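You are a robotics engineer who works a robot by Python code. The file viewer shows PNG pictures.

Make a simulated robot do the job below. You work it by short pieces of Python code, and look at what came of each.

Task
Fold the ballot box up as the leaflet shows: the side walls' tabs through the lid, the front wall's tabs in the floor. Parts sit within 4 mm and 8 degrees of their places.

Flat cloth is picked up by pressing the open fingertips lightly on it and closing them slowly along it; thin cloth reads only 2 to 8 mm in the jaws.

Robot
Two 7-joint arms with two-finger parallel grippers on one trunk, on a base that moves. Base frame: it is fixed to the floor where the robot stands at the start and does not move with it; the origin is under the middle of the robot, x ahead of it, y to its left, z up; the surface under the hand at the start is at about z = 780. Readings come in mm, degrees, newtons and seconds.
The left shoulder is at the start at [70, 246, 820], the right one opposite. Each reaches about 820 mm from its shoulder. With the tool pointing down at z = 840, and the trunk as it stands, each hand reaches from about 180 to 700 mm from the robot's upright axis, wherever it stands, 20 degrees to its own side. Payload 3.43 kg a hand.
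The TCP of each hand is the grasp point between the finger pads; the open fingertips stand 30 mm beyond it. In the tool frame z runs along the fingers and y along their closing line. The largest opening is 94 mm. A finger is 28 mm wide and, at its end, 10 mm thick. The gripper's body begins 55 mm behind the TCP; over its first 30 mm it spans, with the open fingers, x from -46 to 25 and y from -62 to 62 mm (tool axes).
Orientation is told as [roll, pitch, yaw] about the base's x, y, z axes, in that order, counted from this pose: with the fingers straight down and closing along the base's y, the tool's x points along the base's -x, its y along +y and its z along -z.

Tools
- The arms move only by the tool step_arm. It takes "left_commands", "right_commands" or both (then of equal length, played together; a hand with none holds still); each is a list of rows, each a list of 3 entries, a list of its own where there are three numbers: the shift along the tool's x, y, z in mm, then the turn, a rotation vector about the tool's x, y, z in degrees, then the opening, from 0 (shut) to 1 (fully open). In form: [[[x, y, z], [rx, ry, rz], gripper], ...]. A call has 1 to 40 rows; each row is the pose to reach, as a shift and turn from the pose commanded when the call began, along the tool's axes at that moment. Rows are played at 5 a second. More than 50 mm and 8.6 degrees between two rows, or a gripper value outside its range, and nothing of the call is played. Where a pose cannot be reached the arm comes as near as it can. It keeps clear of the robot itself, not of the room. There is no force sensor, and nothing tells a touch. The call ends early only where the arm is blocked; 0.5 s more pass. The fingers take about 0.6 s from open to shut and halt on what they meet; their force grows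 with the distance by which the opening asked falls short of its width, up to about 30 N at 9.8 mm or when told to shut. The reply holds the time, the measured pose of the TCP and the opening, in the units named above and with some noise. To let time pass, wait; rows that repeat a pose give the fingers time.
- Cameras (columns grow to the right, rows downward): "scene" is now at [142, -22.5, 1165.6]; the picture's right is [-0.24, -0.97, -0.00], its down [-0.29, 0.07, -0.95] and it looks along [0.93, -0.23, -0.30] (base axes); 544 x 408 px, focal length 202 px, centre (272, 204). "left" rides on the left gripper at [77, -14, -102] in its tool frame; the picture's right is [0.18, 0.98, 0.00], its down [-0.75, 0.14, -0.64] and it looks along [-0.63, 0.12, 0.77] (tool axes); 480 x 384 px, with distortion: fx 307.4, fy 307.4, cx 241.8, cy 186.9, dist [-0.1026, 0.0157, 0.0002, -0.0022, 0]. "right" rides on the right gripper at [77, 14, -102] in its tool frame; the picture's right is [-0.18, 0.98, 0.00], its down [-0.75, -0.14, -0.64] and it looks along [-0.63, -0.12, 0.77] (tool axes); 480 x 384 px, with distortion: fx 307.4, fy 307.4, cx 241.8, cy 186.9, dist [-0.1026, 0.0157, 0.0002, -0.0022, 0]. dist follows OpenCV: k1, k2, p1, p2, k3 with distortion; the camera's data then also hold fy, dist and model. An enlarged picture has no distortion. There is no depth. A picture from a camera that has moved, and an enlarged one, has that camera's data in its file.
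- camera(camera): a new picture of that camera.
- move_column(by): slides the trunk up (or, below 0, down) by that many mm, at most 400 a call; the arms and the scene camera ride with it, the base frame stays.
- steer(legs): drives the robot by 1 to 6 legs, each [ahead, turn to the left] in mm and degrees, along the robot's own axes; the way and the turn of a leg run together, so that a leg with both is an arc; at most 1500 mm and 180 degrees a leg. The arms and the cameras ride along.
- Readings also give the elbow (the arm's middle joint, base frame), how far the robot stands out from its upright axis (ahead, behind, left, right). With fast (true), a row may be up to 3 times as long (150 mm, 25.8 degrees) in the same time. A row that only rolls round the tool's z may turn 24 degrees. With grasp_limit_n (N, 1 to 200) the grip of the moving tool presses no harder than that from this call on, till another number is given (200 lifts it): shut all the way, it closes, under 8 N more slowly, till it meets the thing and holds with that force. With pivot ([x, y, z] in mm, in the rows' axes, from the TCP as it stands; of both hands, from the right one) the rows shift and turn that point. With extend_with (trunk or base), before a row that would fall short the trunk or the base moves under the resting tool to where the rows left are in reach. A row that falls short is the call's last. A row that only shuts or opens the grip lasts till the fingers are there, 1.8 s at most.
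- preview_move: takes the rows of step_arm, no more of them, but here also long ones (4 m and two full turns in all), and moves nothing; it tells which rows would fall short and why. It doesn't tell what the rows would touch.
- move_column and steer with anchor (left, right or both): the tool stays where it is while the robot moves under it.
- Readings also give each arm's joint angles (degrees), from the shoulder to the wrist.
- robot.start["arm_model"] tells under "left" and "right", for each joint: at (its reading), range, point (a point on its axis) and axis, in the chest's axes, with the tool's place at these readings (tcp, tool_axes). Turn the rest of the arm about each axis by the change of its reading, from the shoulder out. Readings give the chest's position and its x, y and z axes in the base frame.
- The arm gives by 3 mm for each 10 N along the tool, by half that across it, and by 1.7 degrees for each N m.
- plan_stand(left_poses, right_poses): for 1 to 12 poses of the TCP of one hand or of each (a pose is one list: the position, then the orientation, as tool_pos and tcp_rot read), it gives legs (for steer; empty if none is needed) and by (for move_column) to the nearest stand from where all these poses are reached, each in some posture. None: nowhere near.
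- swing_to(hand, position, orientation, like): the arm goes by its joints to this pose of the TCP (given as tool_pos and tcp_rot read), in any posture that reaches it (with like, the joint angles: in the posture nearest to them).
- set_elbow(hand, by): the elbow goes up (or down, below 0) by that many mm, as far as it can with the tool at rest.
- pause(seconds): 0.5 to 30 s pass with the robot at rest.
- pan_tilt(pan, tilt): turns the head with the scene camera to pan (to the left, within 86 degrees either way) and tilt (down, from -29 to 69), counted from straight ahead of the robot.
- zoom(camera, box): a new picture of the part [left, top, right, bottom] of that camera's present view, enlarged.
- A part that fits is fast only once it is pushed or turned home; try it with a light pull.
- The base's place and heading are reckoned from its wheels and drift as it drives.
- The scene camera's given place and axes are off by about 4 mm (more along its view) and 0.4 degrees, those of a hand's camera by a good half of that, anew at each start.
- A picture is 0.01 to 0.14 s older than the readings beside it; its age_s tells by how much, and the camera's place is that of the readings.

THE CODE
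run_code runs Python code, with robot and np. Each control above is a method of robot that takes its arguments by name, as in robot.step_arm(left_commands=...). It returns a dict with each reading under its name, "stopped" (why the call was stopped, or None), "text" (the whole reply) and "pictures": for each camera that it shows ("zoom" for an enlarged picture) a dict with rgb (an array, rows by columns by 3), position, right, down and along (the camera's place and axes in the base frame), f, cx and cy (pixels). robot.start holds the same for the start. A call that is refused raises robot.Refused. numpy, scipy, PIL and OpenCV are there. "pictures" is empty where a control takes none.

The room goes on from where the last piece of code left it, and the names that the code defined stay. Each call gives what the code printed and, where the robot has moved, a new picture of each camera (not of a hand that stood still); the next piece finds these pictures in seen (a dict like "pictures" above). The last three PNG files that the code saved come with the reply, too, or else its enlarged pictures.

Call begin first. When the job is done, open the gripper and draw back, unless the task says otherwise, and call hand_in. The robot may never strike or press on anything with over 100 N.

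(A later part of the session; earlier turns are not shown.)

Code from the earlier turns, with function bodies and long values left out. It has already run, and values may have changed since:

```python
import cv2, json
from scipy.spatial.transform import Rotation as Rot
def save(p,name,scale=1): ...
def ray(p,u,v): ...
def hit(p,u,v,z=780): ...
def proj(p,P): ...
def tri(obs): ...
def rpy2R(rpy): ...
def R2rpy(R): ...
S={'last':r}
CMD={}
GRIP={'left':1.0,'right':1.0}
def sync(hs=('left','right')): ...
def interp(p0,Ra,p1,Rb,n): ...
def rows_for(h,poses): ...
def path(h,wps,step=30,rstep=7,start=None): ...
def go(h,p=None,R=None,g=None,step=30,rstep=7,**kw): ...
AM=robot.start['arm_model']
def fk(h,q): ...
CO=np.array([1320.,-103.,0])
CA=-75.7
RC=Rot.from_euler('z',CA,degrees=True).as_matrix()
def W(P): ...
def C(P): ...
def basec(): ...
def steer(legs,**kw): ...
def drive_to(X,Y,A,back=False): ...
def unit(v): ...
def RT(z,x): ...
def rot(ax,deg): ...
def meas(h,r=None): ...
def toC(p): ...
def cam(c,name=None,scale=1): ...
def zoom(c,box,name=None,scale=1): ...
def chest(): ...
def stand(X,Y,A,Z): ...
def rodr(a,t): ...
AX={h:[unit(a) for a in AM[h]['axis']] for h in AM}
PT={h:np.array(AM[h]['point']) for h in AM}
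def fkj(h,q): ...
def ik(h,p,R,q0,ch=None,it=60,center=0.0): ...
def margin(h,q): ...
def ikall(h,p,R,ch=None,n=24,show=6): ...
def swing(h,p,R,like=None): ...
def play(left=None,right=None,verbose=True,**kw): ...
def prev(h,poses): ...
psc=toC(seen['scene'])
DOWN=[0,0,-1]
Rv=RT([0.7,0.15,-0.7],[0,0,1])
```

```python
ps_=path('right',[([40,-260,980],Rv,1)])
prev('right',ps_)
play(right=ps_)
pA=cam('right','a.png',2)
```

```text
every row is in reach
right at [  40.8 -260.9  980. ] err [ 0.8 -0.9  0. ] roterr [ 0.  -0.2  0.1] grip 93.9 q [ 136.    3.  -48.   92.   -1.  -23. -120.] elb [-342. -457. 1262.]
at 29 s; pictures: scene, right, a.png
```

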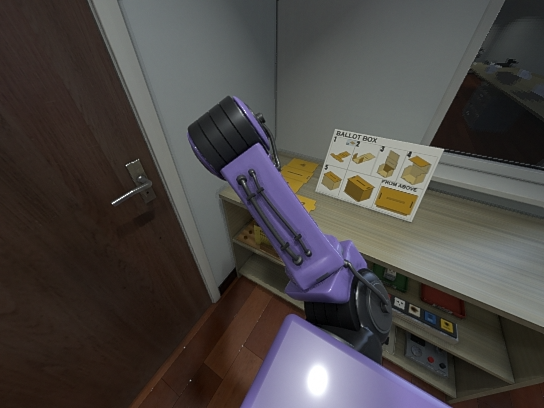

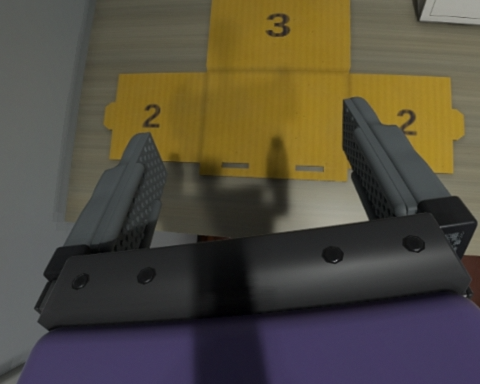

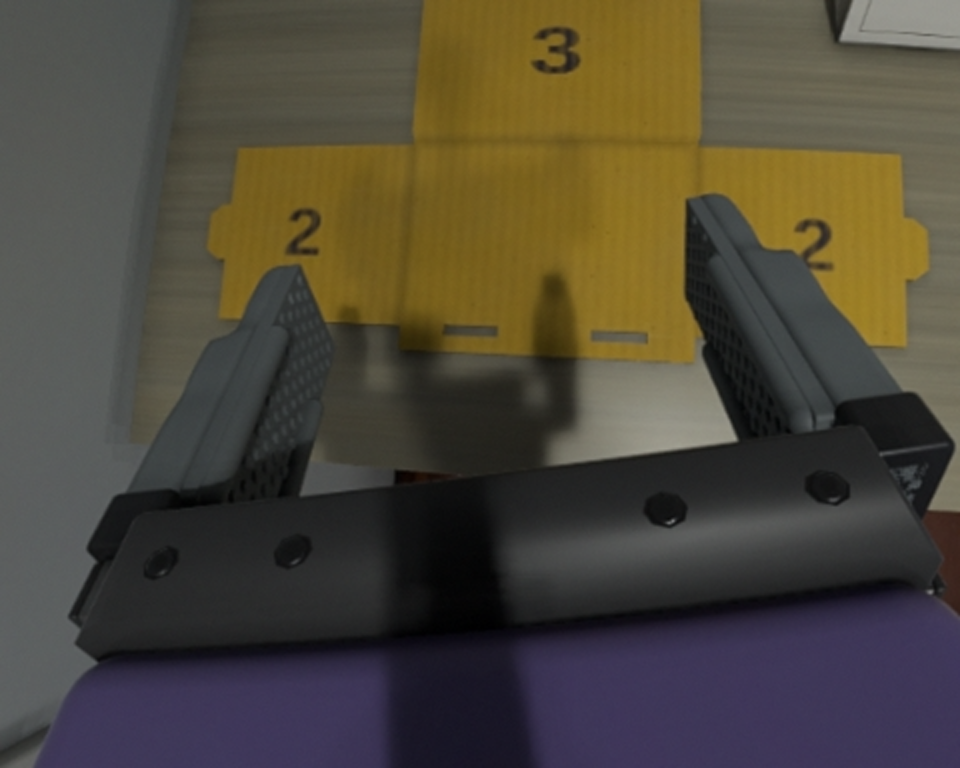

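```python
def ortho(p,x0,x1,y0,y1,z,s=3,grid=20):
    # image: up = +X, left = +Y
    xs=x1-np.arange(int((x1-x0)*s))/s;ys=y1-np.arange(int((y1-y0)*s))/s
    XX,YY=np.meshgrid(xs,ys,indexing='ij')
    uv=proj(p,np.stack([XX.ravel(),YY.ravel(),np.full(XX.size,z)],1)).reshape(*XX.shape,2).astype(np.float32)
    im=cv2.remap(np.ascontiguousarray(p['rgb']),uv[...,0],uv[...,1],cv2.INTER_CUBIC)
    if grid:
        for x in range(int(np.ceil(x0/grid))*grid,int(x1),grid):
            v=int((x1-x)*s);cv2.line(im,(0,v),(8,v),(255,0,0),1);cv2.putText(im,str(x),(10,v+4),0,0.35,(255,255,255),1)
        for y in range(int(np.ceil(y0/grid))*grid,int(y1),grid):
            u=int((y1-y)*s);cv2.line(im,(u,0),(u,8),(255,0,0),1);cv2.putText(im,str(y),(u-14,20),0,0.35,(255,255,255),1)
    return im
zA=zoom('right',[170,50,360,202],'a.png',2)
go('right',[90,-260,880])
zB=zoom('right',[140,50,380,242],'b.png',2);pB=cam('right')
go('right',[180,-270,980],RT([0.8,0.2,-0.55],[0,0,1]))
pC=cam('right','c.png',2)
```

```text
right at [  89.8 -260.5  880. ] err [-0.2 -0.5  0. ] roterr [ 0.1 -0.1  0.1] grip 93.9 q [ 121.   14.  -46.   81.   -4.  -14. -118.] elb [-289. -425. 1195.]
right at [ 180.6 -269.5  979.6] err [ 0.6  0.5 -0.4] roterr [ 0.  -0.  -0.1] grip 93.9 q [ 126.   21.  -54.   71.   -6.  -14. -126.] elb [-250. -449. 1207.]
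at 32 s; pictures: scene, right, a.png, b.png, c.png
```

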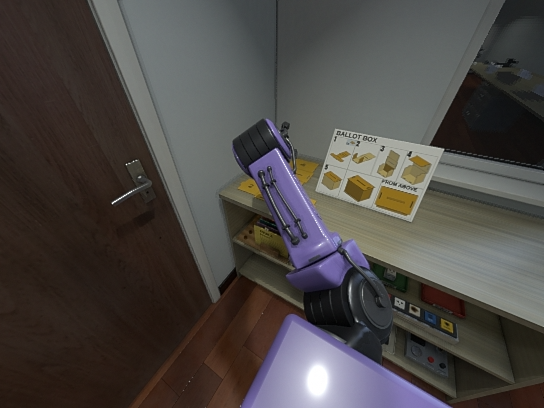

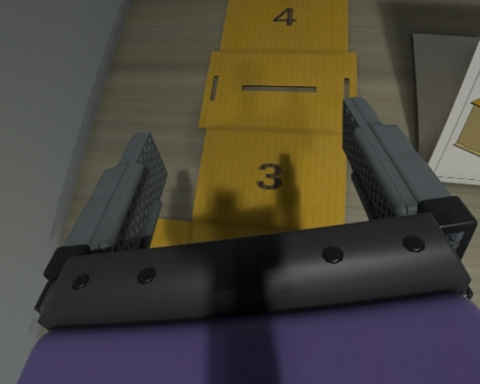

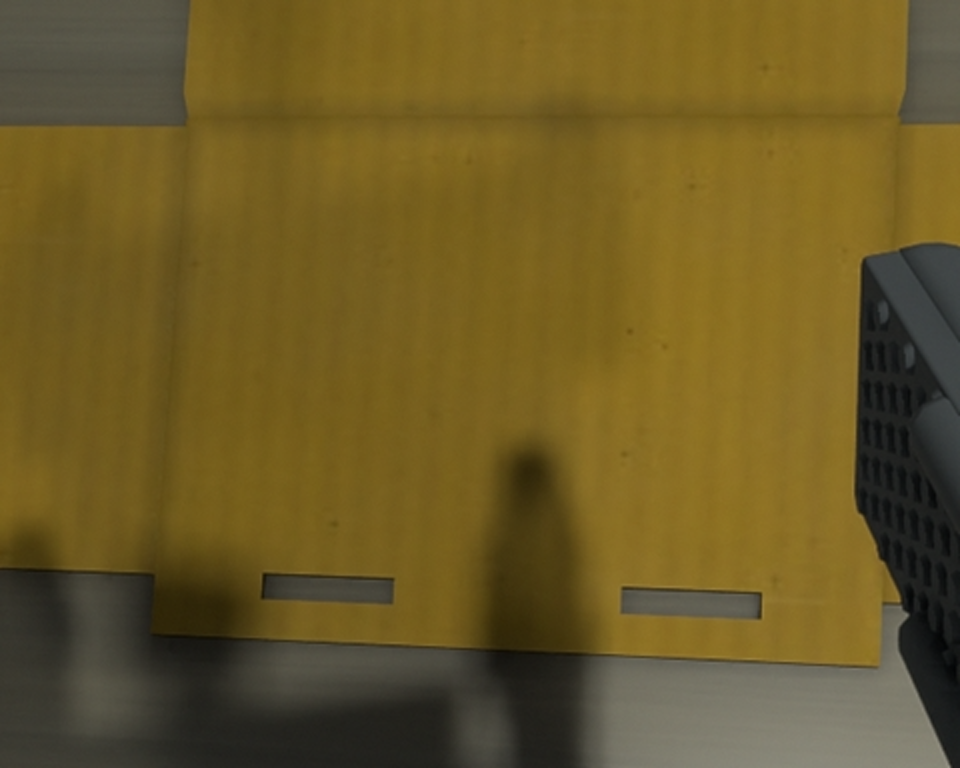

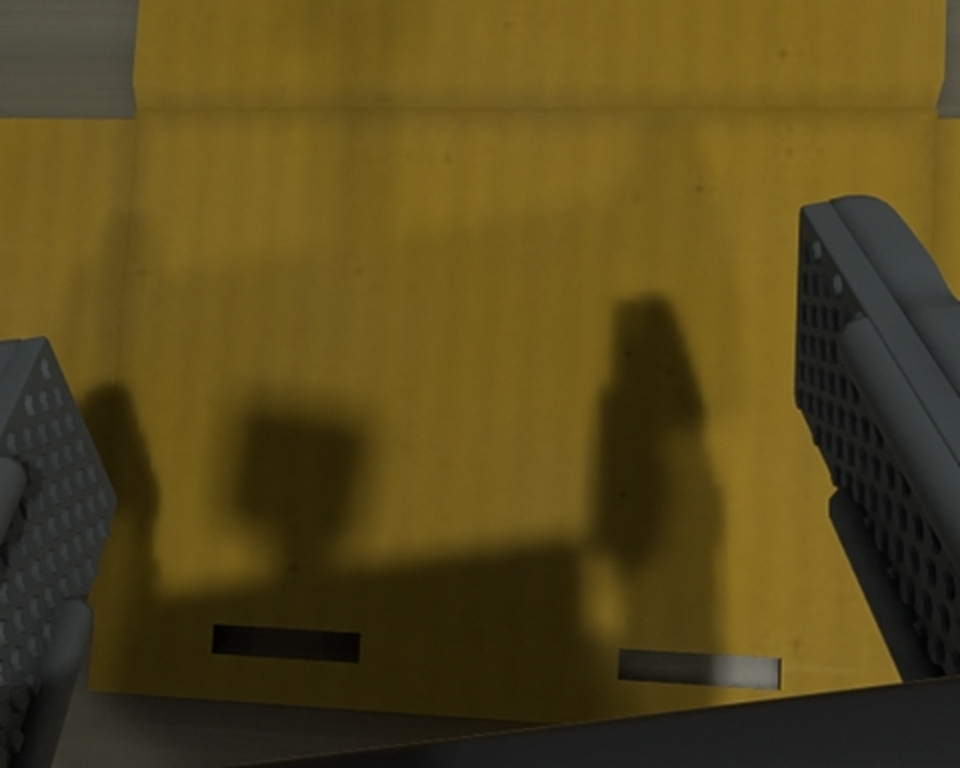

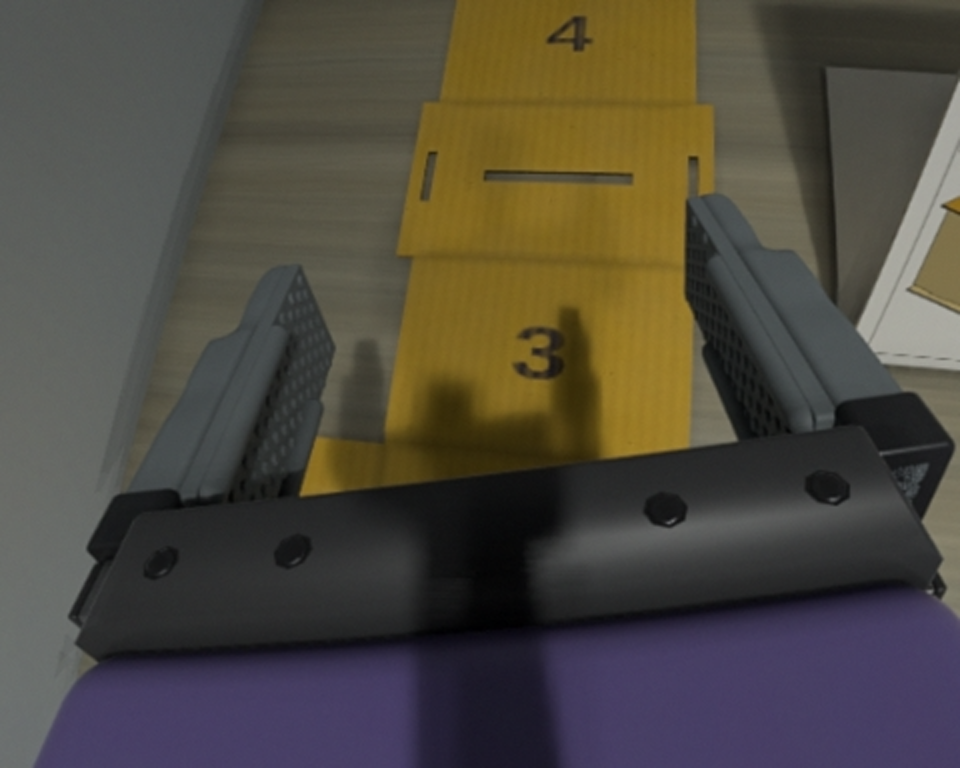

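```python
for a,b in [((262,573),(213,624)),((394,578),(360,633)),((622,587),(619,649)),((762,592),(781,659)),((187,126),(135,119)),((901,125),(937,118))]:
    print(tri([(zA,a[0]/2,a[1]/2),(zB,b[0]/2,b[1]/2)]))
zC=zoom('right',[180,20,380,180])
go('right',[290,-250,930],RT([0.75,0.3,-0.6],[0,0,1]))
zD=zoom('right',[140,0,380,192]);pD=cam('right')
save(ortho(pA,40,260,-460,-10,783,s=3),'a.png')
save(ortho(zC,260,440,-350,-120,783,s=5),'b.png')
save(ortho(zD,360,550,-350,-120,783,s=5),'c.png')
```

```text
(array([  75.1, -212. ,  789.7]), [0.09721267423633184, 0.097086414111562])
(array([  75.5, -240.9,  791.8]), [0.6723444406399466, 0.7537676108475901])
(array([  76.4, -288.6,  790.4]), [1.9544762938880156, 2.3045840457743663])
(array([  77.1, -317.4,  787.9]), [2.586167262878678, 3.0726520443038177])
(array([ 175. , -186.2,  789.6]), [2.1625405372475703, 2.569055053011679])
(array([ 190.8, -346.4,  762.4]), [2.618521819239328, 3.035119727125319])
NOTE ['right hand out of reach, approached as far as the arm can: row 5 (row 5: the arm is stretched; short by 15.0 mm and 1.0 degrees)']
STOPPED None [('right', array([ 276.6, -253.8,  935.7]), array([-13.4,  -3.8,   5.7]), array([  99.,   53.,  -19.,   14.,   -2.,  -35., -143.]))]
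Traceback (most recent call last):
  File "code13", line 5, in <module>
    go('right',[290,-250,930],RT([0.75,0.3,-0.6],[0,0,1]))
    ~~^^^^^^^^^^^^^^^^^^^^^^^^^^^^^^^^^^^^^^^^^^^^^^^^^^^^
  File "code3", line 47, in go
    return play(**{h:path(h,[(p,R,g)],step,rstep)},**kw)
  File "code9", line 80, in play
    print('STOPPED',r['stopped'],[(h,meas(h)[0],meas(h)[0]-CMD[h][0],np.round(r[h+'_joint angles'])) for h in d]); sync(d.keys()); raise RuntimeError('stopped')
                                                                                                                                   ^^^^^^^^^^^^^^^^^^^^^^^^^^^^^
RuntimeError: stopped
at 34 s; pictures: scene, right, 042_zoom.png
```

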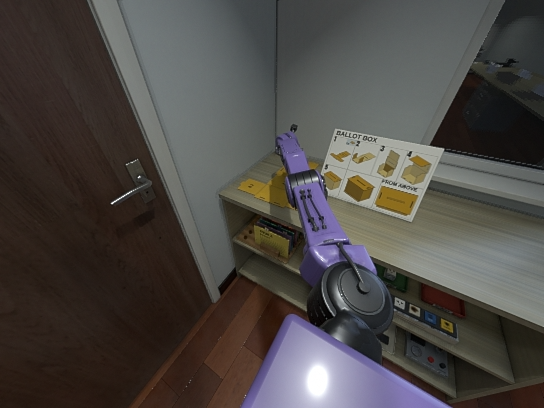

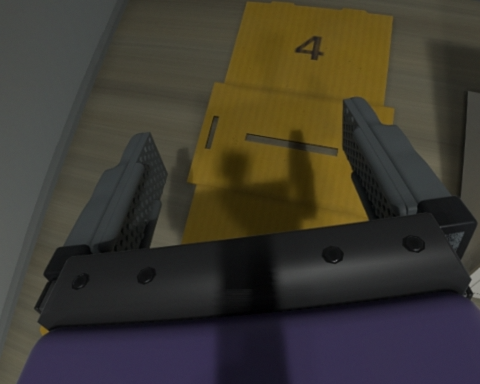

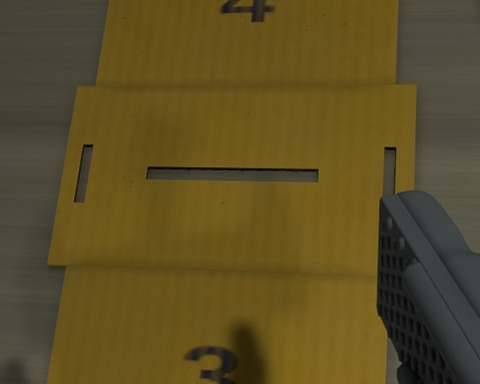

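```python
def pause(t=0.5): S['last']=robot.pause(seconds=t)
pause()
zD=zoom('right',[180,0,410,184]);pD=cam('right')
save(ortho(pA,40,260,-460,-10,783,s=3),'a.png')
save(ortho(zC,260,440,-380,-150,783,s=5),'b.png')
save(ortho(zD,300,550,-380,-150,783,s=4),'c.png')
```

```text
at 35 s; pictures: scene, a.png, b.png, c.png
```

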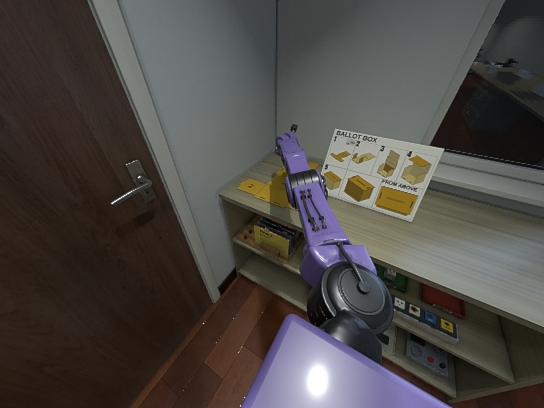

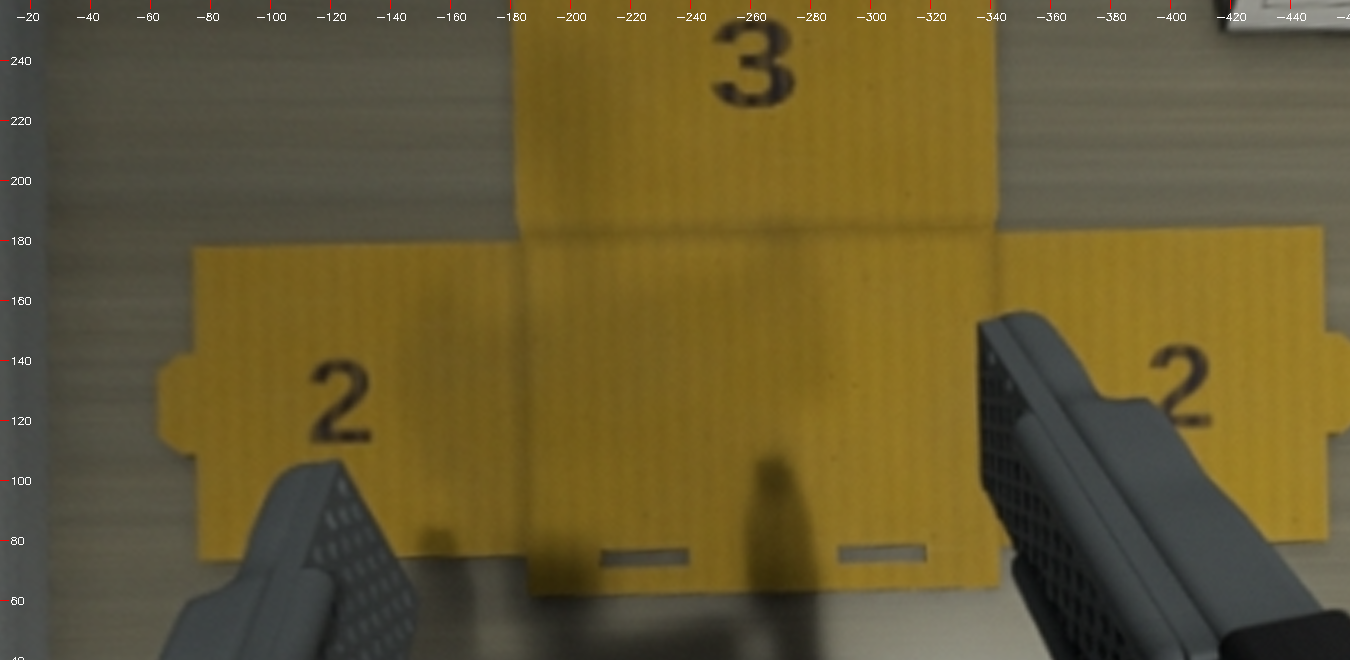

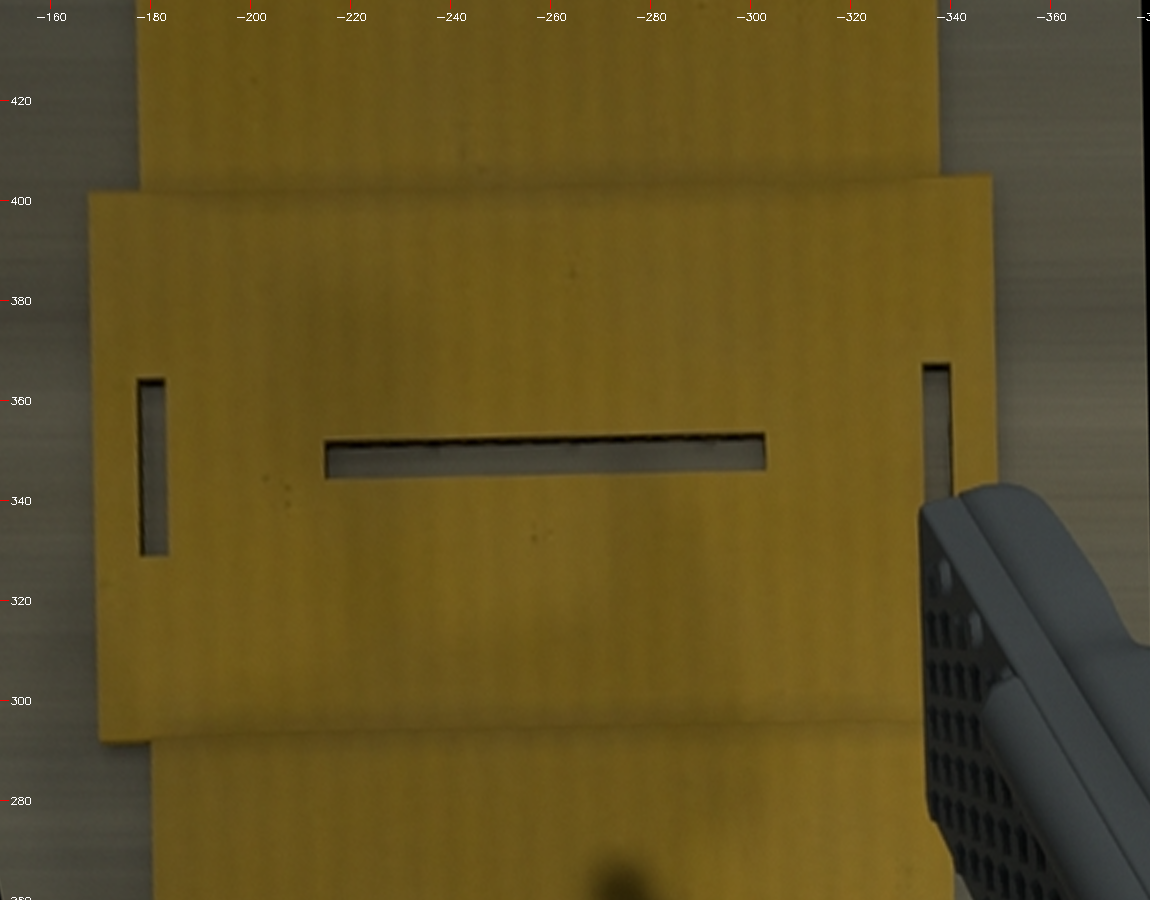

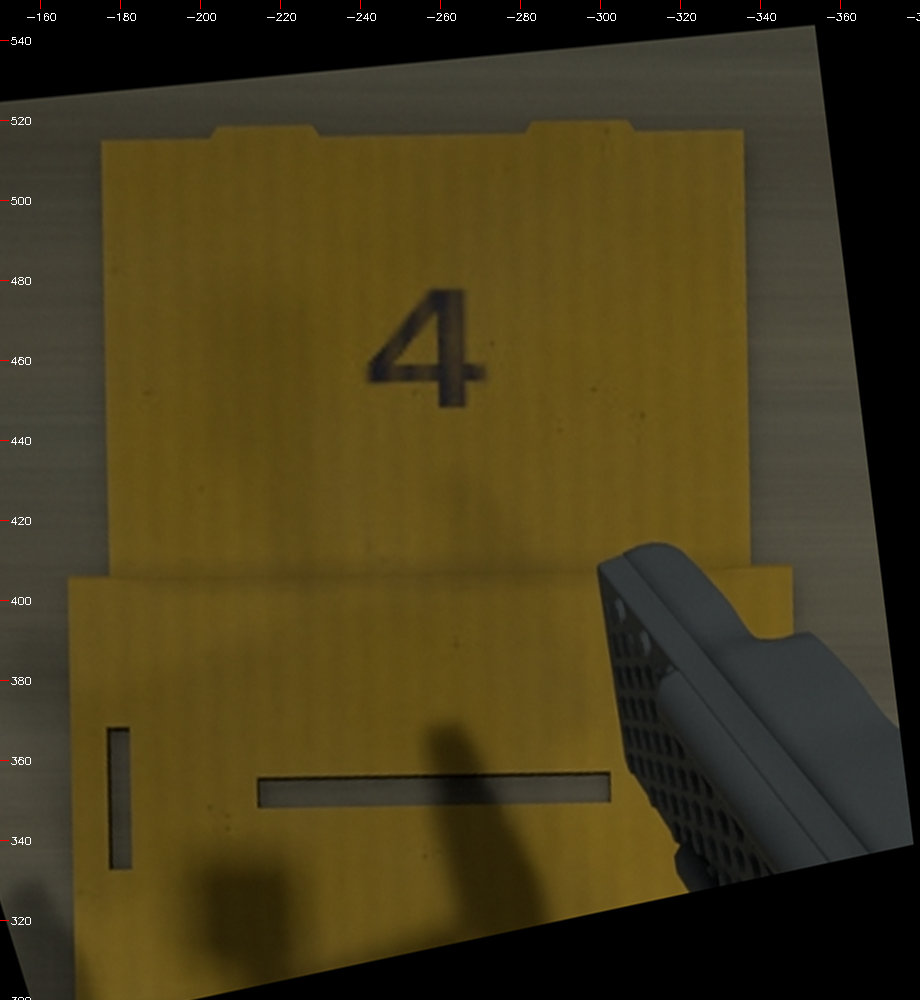

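```python
def intool(h,p,u,v,y):
    o,d=ray(p,u,v);tp,R=meas(h);o=R.T@(o-tp);d=R.T@d;return o+d*(y-o[1])/d[1]
zf=zoom('right',[325,85,480,235],'a.png',2)
zg=zoom('right',[40,120,190,275],'b.png',2)
for uv in [(343.5,100),(343,149),(352,172),(356,128),(405,212)]: print(uv,intool('right',pD,*uv,46.9))
for uv in [(149.5,133),(167,173),(161,200),(143,163)]: print(uv,intool('right',pD,*uv,-46.9))
Rd=RT([0.5,0,-0.866],[1,0,0])
ps_=path('right',[([150,-263,930],RT([0.6,0.1,-0.75],[0,0,1]),1),([120,-263,850],Rd,0.55)])
prev('right',ps_);play(right=ps_)
```

```text
(343.5, 100) [16.8 46.9 21. ]
(343, 149) [-8.3 46.9 20.6]
(352, 172) [-10.1  46.9   4.7]
(356, 128) [13.6 46.9  2.2]
(405, 212) [ 14.2  46.9 -44.7]
(149.5, 133) [  9.7 -46.9  34.8]
(167, 173) [-17.  -46.9  35.5]
(161, 200) [-19.  -46.9  15.1]
(143, 163) [  5.2 -46.9  14.7]
every row is in reach
right at [ 120.2 -265.2  851.4] err [ 0.2 -2.2  1.4] roterr [ 0.3 -0.2  0.2] grip 51.6 q [ 120.   33.  -34.   58.   -0.  -44. -111.] elb [-206. -460. 1165.]
at 37 s; pictures: scene, right, a.png, b.png
```

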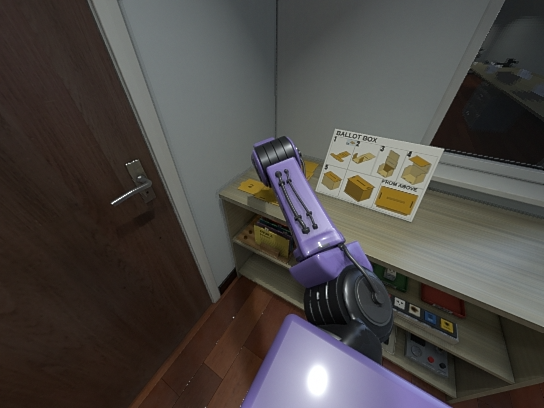

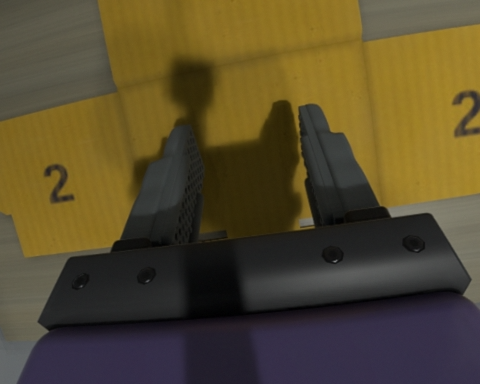

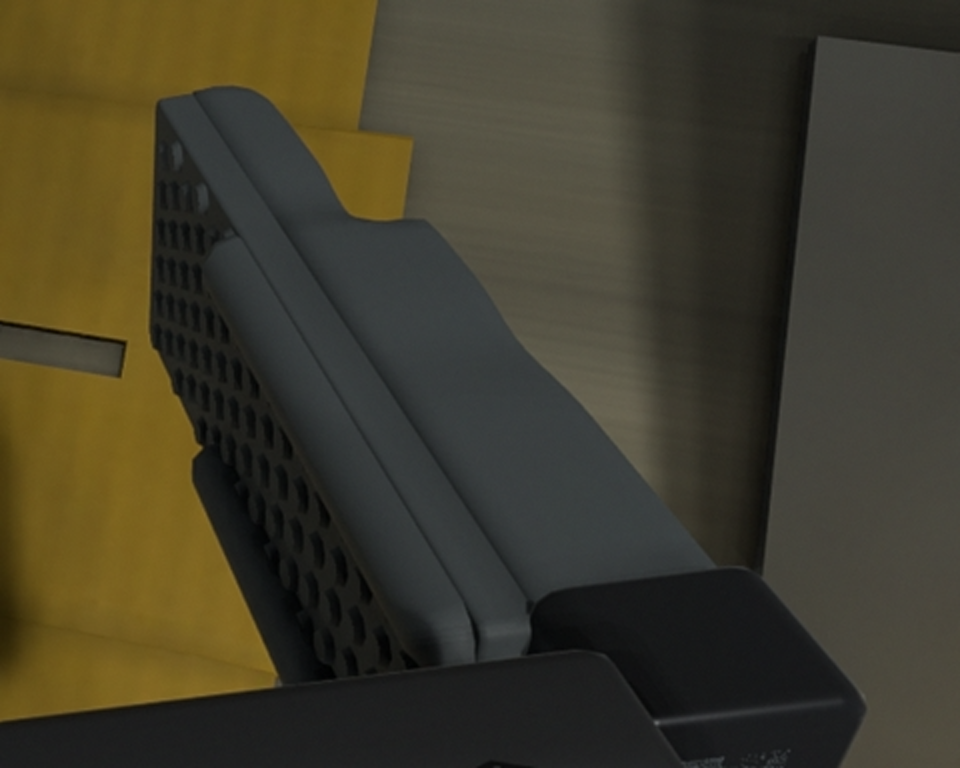

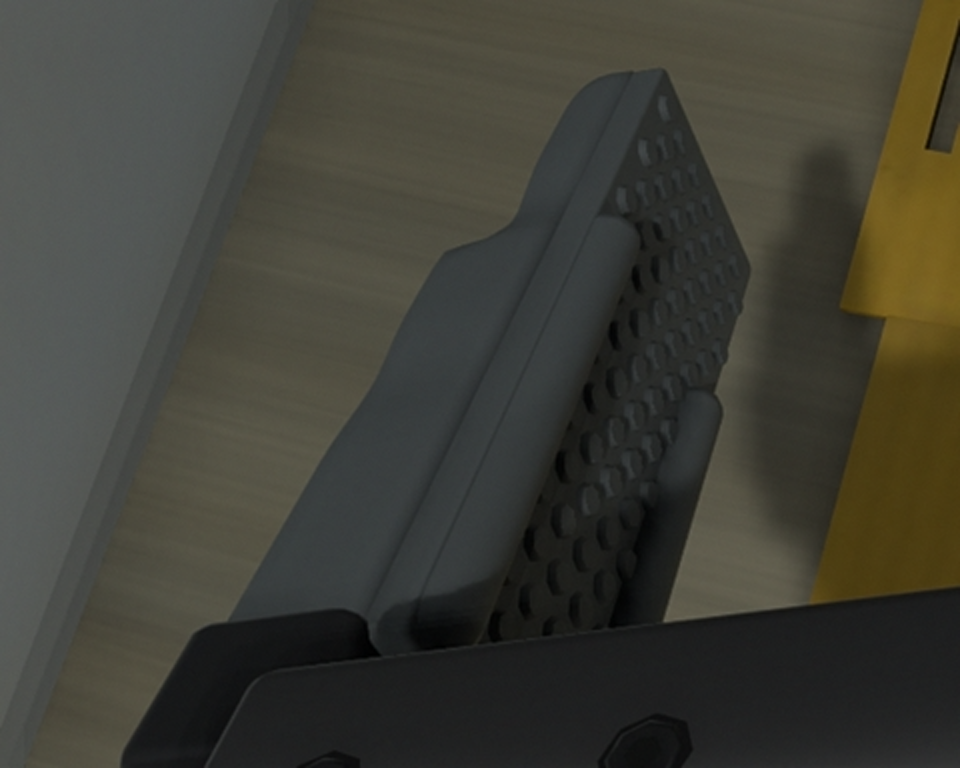

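```python
def probe(h,d,n,step=1.0,thr=1.3,base=None,quiet=False):
    d=unit(d);e0=base;log=[]
    for i in range(n):
        p,R=CMD[h];play(**{h:[(p+d*step,R,GRIP[h])]*2},verbose=False)
        m=meas(h)[0];e=(CMD[h][0]-m)@d;log.append((round(float(CMD[h][0]@d),1),round(float(m@d),1)))
        if e0 is None: e0=e
        if e-e0>thr: break
    if not quiet: print(log)
    return log
go('right',[120,-263,827],step=10)
probe('right',[0,0,-1],18)
```

```text
right at [ 120.2 -263.2  827.4] err [ 0.2 -0.2  0.4] roterr [0.5 0.  0.3] grip 51.6 q [ 116.   34.  -32.   57.   -1.  -42. -110.] elb [-204. -452. 1153.]
[(-826.0, -826.2), (-825.0, -826.3), (-824.0, -823.9), (-823.0, -822.7), (-822.0, -822.1), (-821.0, -822.0), (-820.0, -819.5), (-819.0, -819.8), (-818.0, -818.5), (-817.0, -817.8), (-816.0, -817.1), (-815.0, -817.1)]
at 46 s; pictures: scene, right
```

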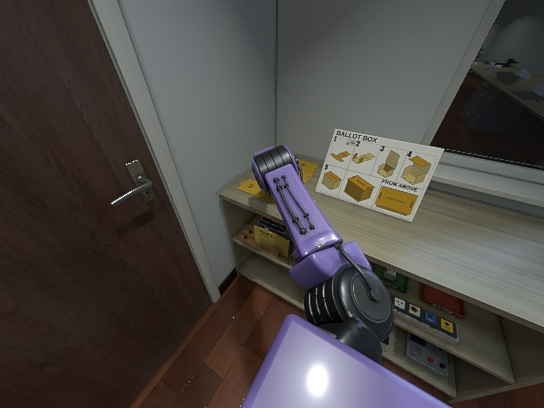

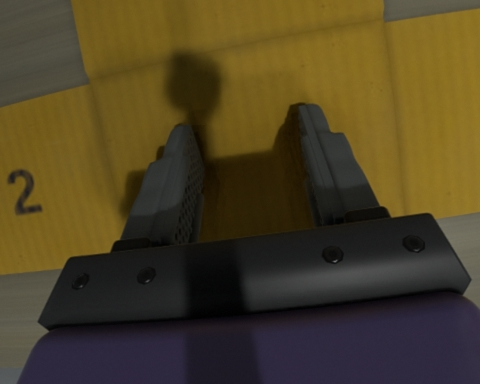

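```python
go('right',[90,-263,815],step=5)
pause()
p=cam('right');save(ortho(p,20,260,-460,-60,784,s=2.5),'a.png')
```

```text
right at [  90.6 -262.9  815.9] err [0.6 0.1 0.9] roterr [-0.   0.1  0.4] grip 51.7 q [ 116.   28.  -34.   64.    2.  -38. -110.] elb [-226. -442. 1160.]
at 48 s; pictures: scene, right, a.png
```

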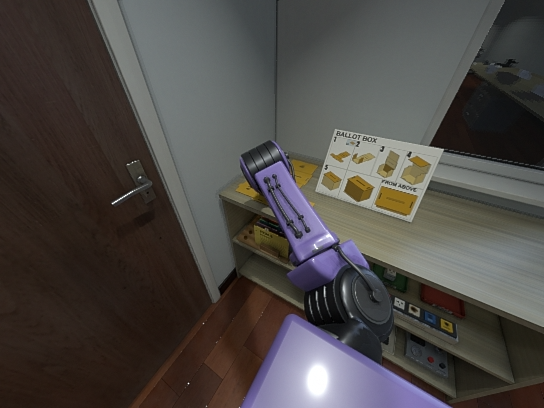

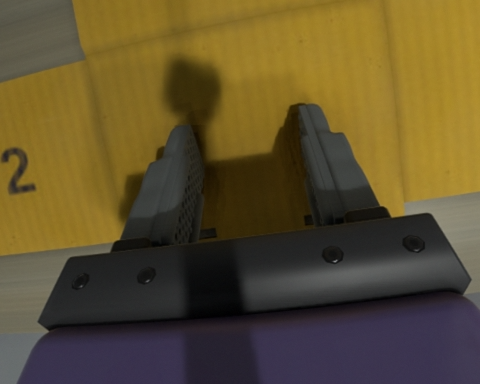

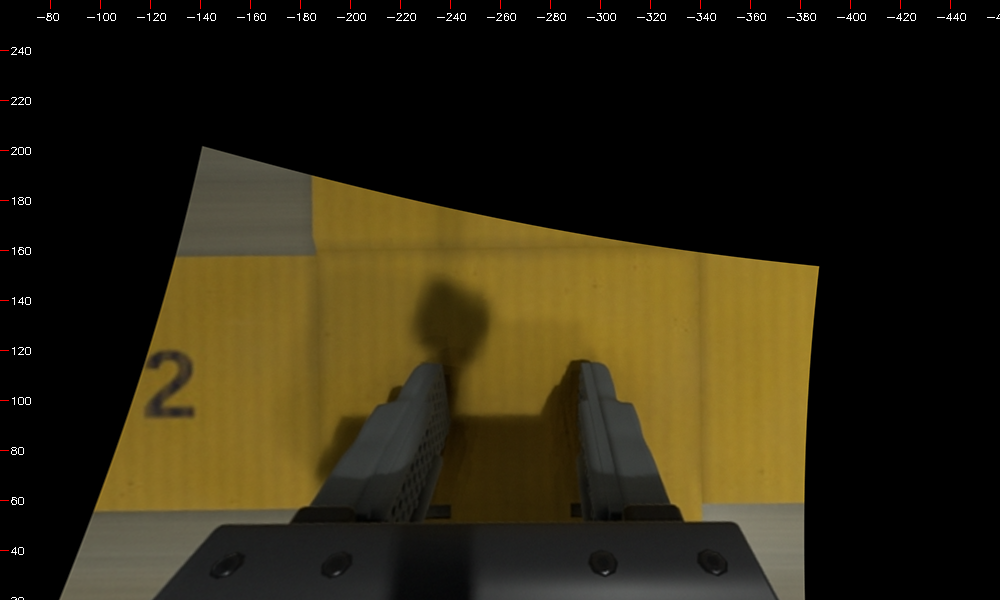

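```python
print('edge',[hit(pA,u/2,v/2,781) for u,v in [(135,444),(300,461),(440,472),(950,512)]])
go('right',[90,-263,835],step=10)
go('right',[125,-263,830],step=20)
go('right',[125,-263,814.5],step=5)
go('right',[35,-263,814.5],step=6)
go('right',[35,-263,835],step=10)
go('right',[-20,-263,930],RT([0.75,0.1,-0.65],[1,0,0]),1)
pause()
p=cam('right');save(ortho(p,-80,200,-470,-50,784,s=2.5),'a.png')
```

```text
edge [array([ -4.6, -29.6, 781. ]), array([  -4.4, -135.3,  781. ]), array([  -3. , -214.9,  781. ]), array([  -3.2, -479.6,  781. ])]
right at [  91.2 -261.9  835.3] err [1.2 1.1 0.3] roterr [0.1 0.2 0.2] grip 51.7 q [ 120.   28.  -35.   66.    1.  -39. -110.] elb [-227. -444. 1172.]
right at [ 123.8 -262.9  830.6] err [-1.2  0.1  0.6] roterr [0.1 0.2 0.2] grip 51.7 q [ 115.   34.  -32.   55.    2.  -44. -112.] elb [-203. -453. 1149.]
right at [ 124.9 -260.6  815.7] err [-0.1  2.4  1.2] roterr [0.1 0.1 0.2] grip 51.8 q [ 112.   34.  -31.   53.    2.  -43. -112.] elb [-199. -449. 1136.]
right at [  36.5 -264.4  815.7] err [ 1.5 -1.4  1.2] roterr [0.1 0.  0.4] grip 51.6 q [ 121.   19.  -35.   77.   -1.  -32. -105.] elb [-266. -428. 1187.]
right at [  34.  -263.3  835.8] err [-1.  -0.3  0.8] roterr [0.2 0.3 0.3] grip 51.6 q [ 124.   19.  -36.   78.   -1.  -34. -106.] elb [-266. -436. 1202.]
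right at [ -17.5 -263.   929.5] err [ 2.5 -0.  -0.5] roterr [0.4 0.3 0.2] grip 94.0 q [127. -10. -47. 100.  -3. -18. -92.] elb [-405. -433. 1228.]
at 58 s; pictures: scene, right, a.png
```

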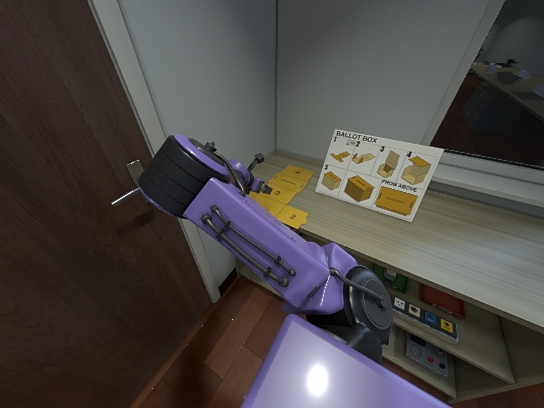

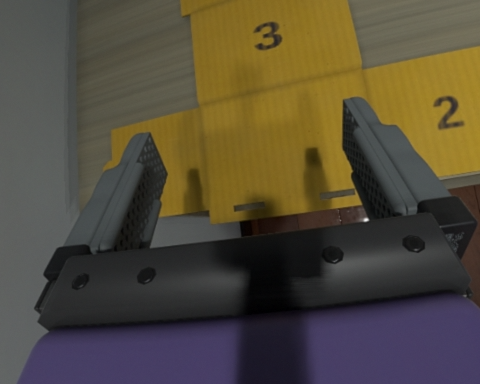

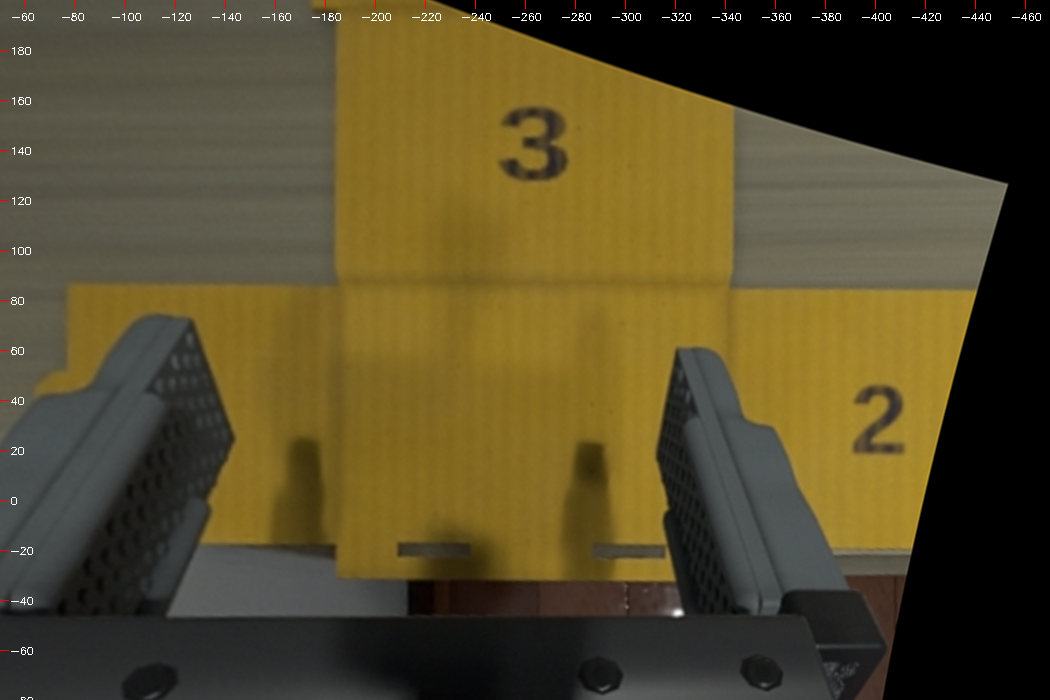

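```python
go('right',[-90,-263,900],RT([0.85,0.1,-0.5],[0,0,1]),1)
pause()
p=cam('right','b.png',2);save(ortho(p,-80,200,-470,-10,784,s=2.5),'a.png')
```

```text
right at [ -90.5 -264.2  899.1] err [-0.5 -1.2 -0.9] roterr [0.1 0.1 0.3] grip 94.0 q [134.  -6. -25. 108. -67. -41. -28.] elb [-396. -448. 1251.]
at 61 s; pictures: scene, right, b.png, a.png
```

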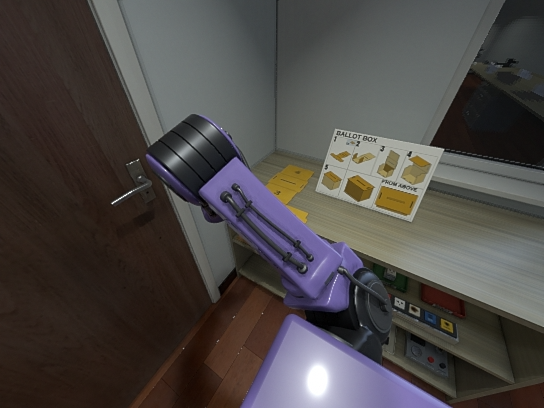

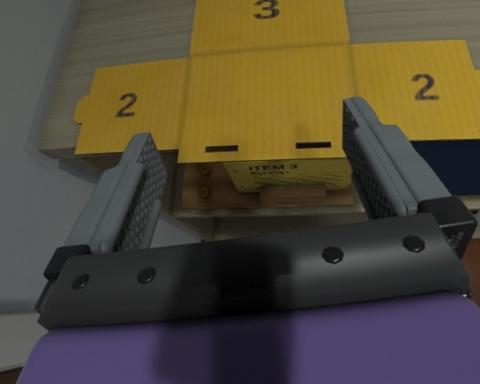

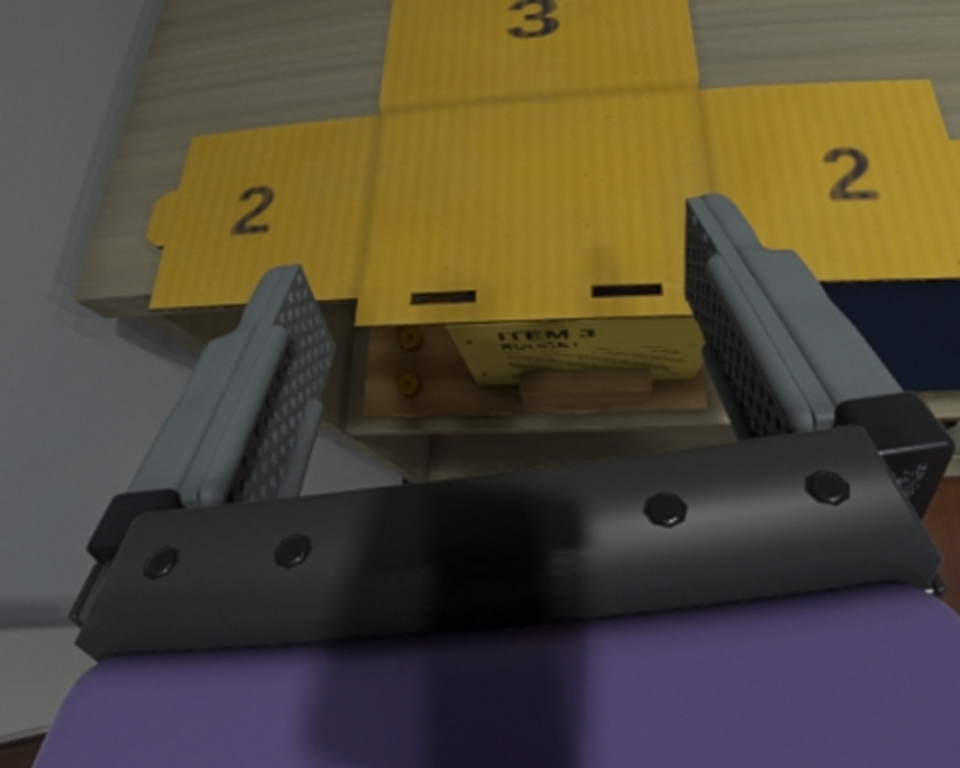

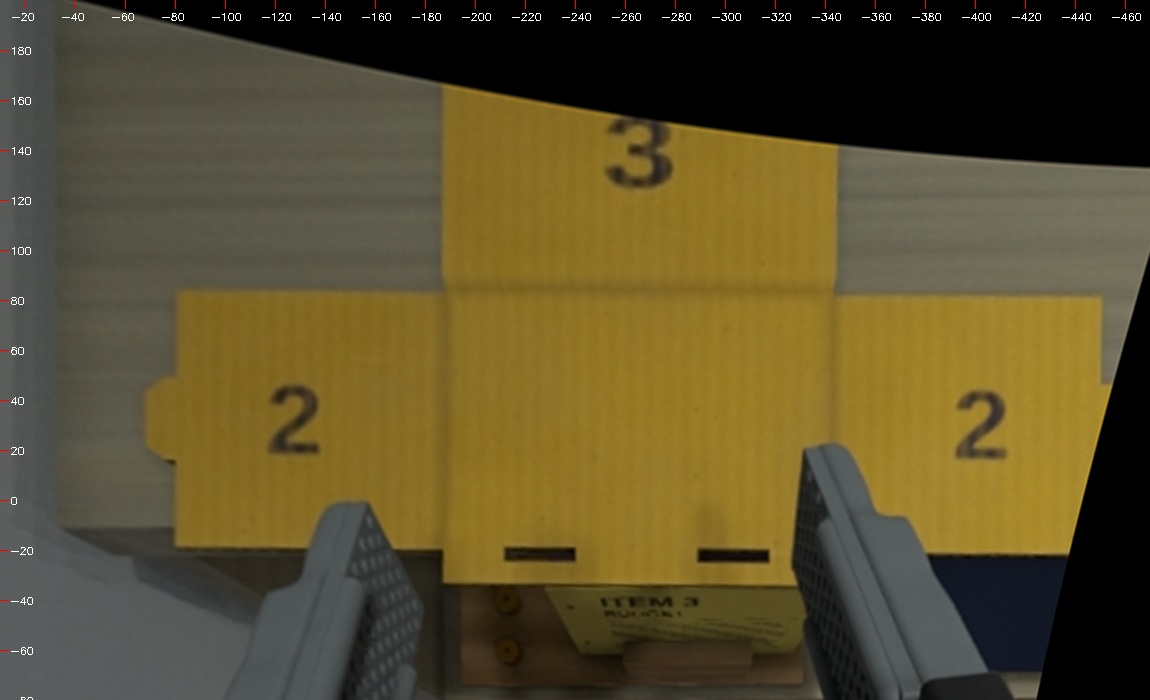

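```python
go('right',[20,-264,880],RT([0.6,0,-0.8],[1,0,0]),0.55)
go('right',[55,-264,832],Rd,0.55,step=20)
go('right',[55,-264,814.5],step=5)
go('right',[20,-264,814.5],step=6)
go('right',[20,-264,835],step=10)
go('right',[-90,-263,900],RT([0.85,0.1,-0.5],[0,0,1]),1)
pause()
p=cam('right');save(ortho(p,-100,200,-470,-10,784,s=2.5),'a.png')
for x in ([0,1,0],[0,-1,0]):
    Rh=RT([1,0,0],x)
    q=np.array(S['last']['right_joint angles'])
    print(x)
    for P in ([-130,-264,850],[-130,-264,783],[-45,-264,783],[-200,-264,783],[-250,-264,783]):
        q,e,pts=ik('right',P,Rh,q,center=0.3);print(np.round(q),round(e,3),np.round(pts[3]))
```

```text
right at [  19.8 -265.   879.6] err [-0.2 -1.  -0.4] roterr [-0.   0.3  0.2] grip 51.5 q [140.  30. -21.  86. -51. -48. -66.] elb [-224. -492. 1240.]
right at [  56.7 -264.   831. ] err [ 1.7  0.  -1. ] roterr [ 0.3  0.  -0. ] grip 51.5 q [133.  41. -15.  74. -47. -48. -77.] elb [-180. -497. 1191.]
right at [  55.7 -264.4  815.7] err [ 0.7 -0.4  1.2] roterr [ 0.2 -0.1  0. ] grip 51.5 q [130.  41. -15.  73. -48. -46. -76.] elb [-179. -491. 1185.]
right at [  21.5 -265.1  815.9] err [ 1.5 -1.1  1.4] roterr [ 0.1 -0.2  0.1] grip 51.6 q [132.  37. -16.  80. -50. -45. -70.] elb [-198. -487. 1201.]
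right at [  19.9 -263.1  834.8] err [-0.1  0.9 -0.2] roterr [ 0.2 -0.1  0.1] grip 51.5 q [136.  37. -17.  82. -49. -47. -71.] elb [-195. -496. 1214.]
right at [ -89.4 -265.3  902.8] err [ 0.6 -2.3  2.8] roterr [ 0.2 -0.2  0.1] grip 94.0 q [134.  -8. -26. 108. -66. -40. -28.] elb [-400. -449. 1249.]
[0, 1, 0]
[ 113.    5.   -5.   94.  -63. -103.  -76.] 0.0 [-349. -397. 1157.]
[ 101.    6.   -3.   84.  -62. -104.  -74.] 0.0 [-345. -386. 1095.]
[ 99.  13. -10.  79. -72. -93. -80.] 0.0 [-309. -391. 1085.]
[ 101.    1.    2.   85.  -53. -113.  -69.] 0.0 [-376. -384. 1096.]
[ 100.   -3.    6.   84.  -46. -120.  -66.] 0.0 [-398. -385. 1093.]
[0, -1, 0]
[113.   2.  -8.  94. -61. -99. 102.] 0.0 [-364. -396. 1156.]
[ 100.    3.   -6.   84.  -61. -101.  105.] 0.0 [-357. -385. 1094.]
[ 98.  10. -13.  79. -70. -90.  99.] 0.0 [-320. -389. 1083.]
[ 101.   -2.   -0.   85.  -52. -110.  110.] 0.0 [-387. -385. 1096.]
[ 100.   -6.    4.   84.  -45. -116.  112.] 0.0 [-410. -386. 1094.]
at 70 s; pictures: scene, right, a.png
```

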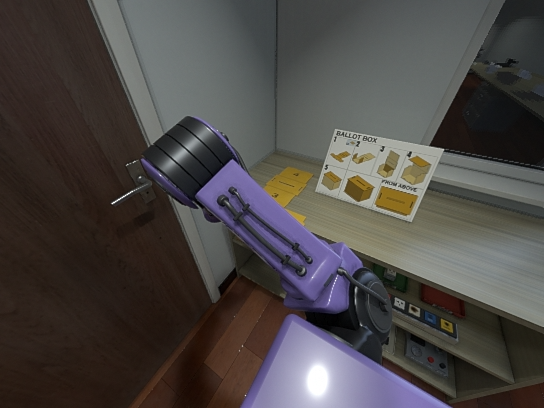

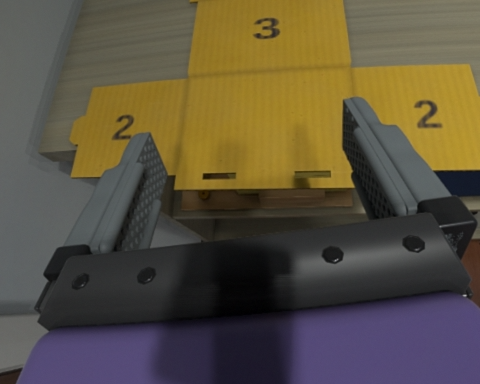

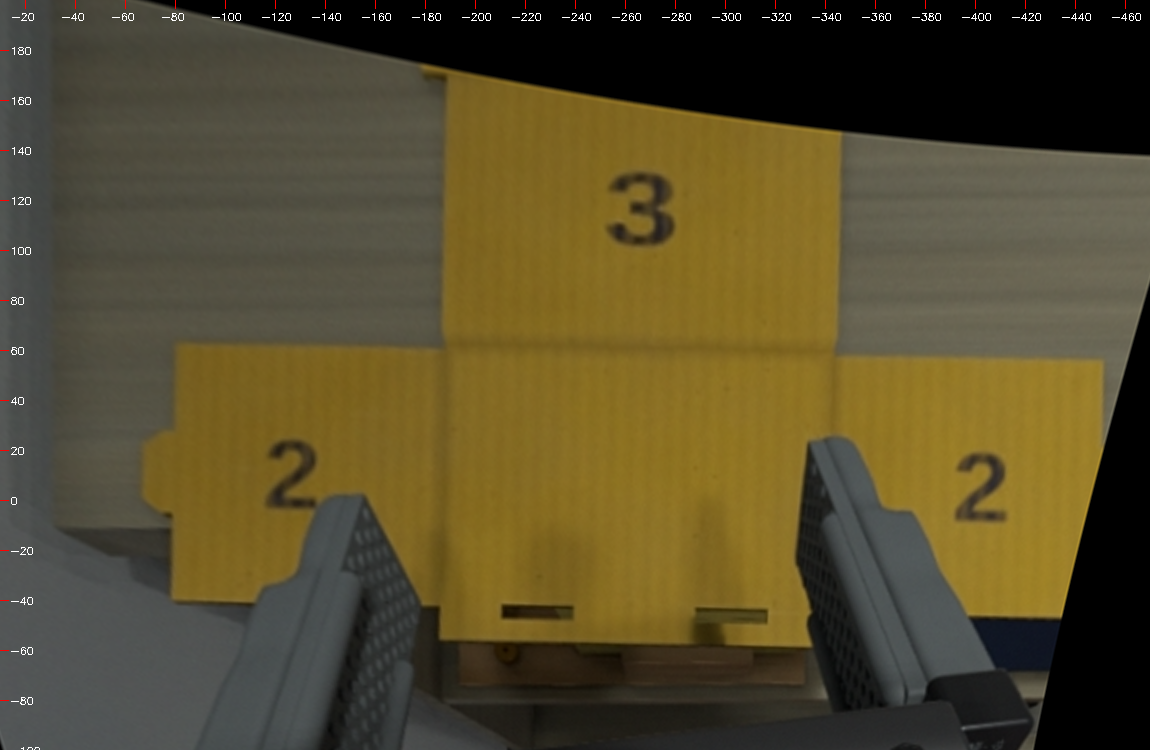

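```python
Rh=RT([1,0,0],[0,1,0])
ps_=path('right',[([-130,-264,860],Rh,0.6),([-120,-264,783],Rh,0.6)])
prev('right',ps_);play(right=ps_)
go('right',[-80,-264,783],step=15)
pause();p=cam('right','a.png',2)
```

```text
every row is in reach
right at [-120.1 -265.4  786. ] err [-0.1 -1.4  3. ] roterr [0.5 0.  0.1] grip 55.8 q [ 99.  -7. -18.  85. -56. -86. -81.] elb [-403. -386. 1086.]
right at [ -80.4 -265.8  783.6] err [-0.4 -1.8  0.6] roterr [0.4 0.2 0.3] grip 55.8 q [ 97.  -3. -21.  83. -60. -82. -82.] elb [-382. -384. 1076.]
at 76 s; pictures: scene, right, a.png
```

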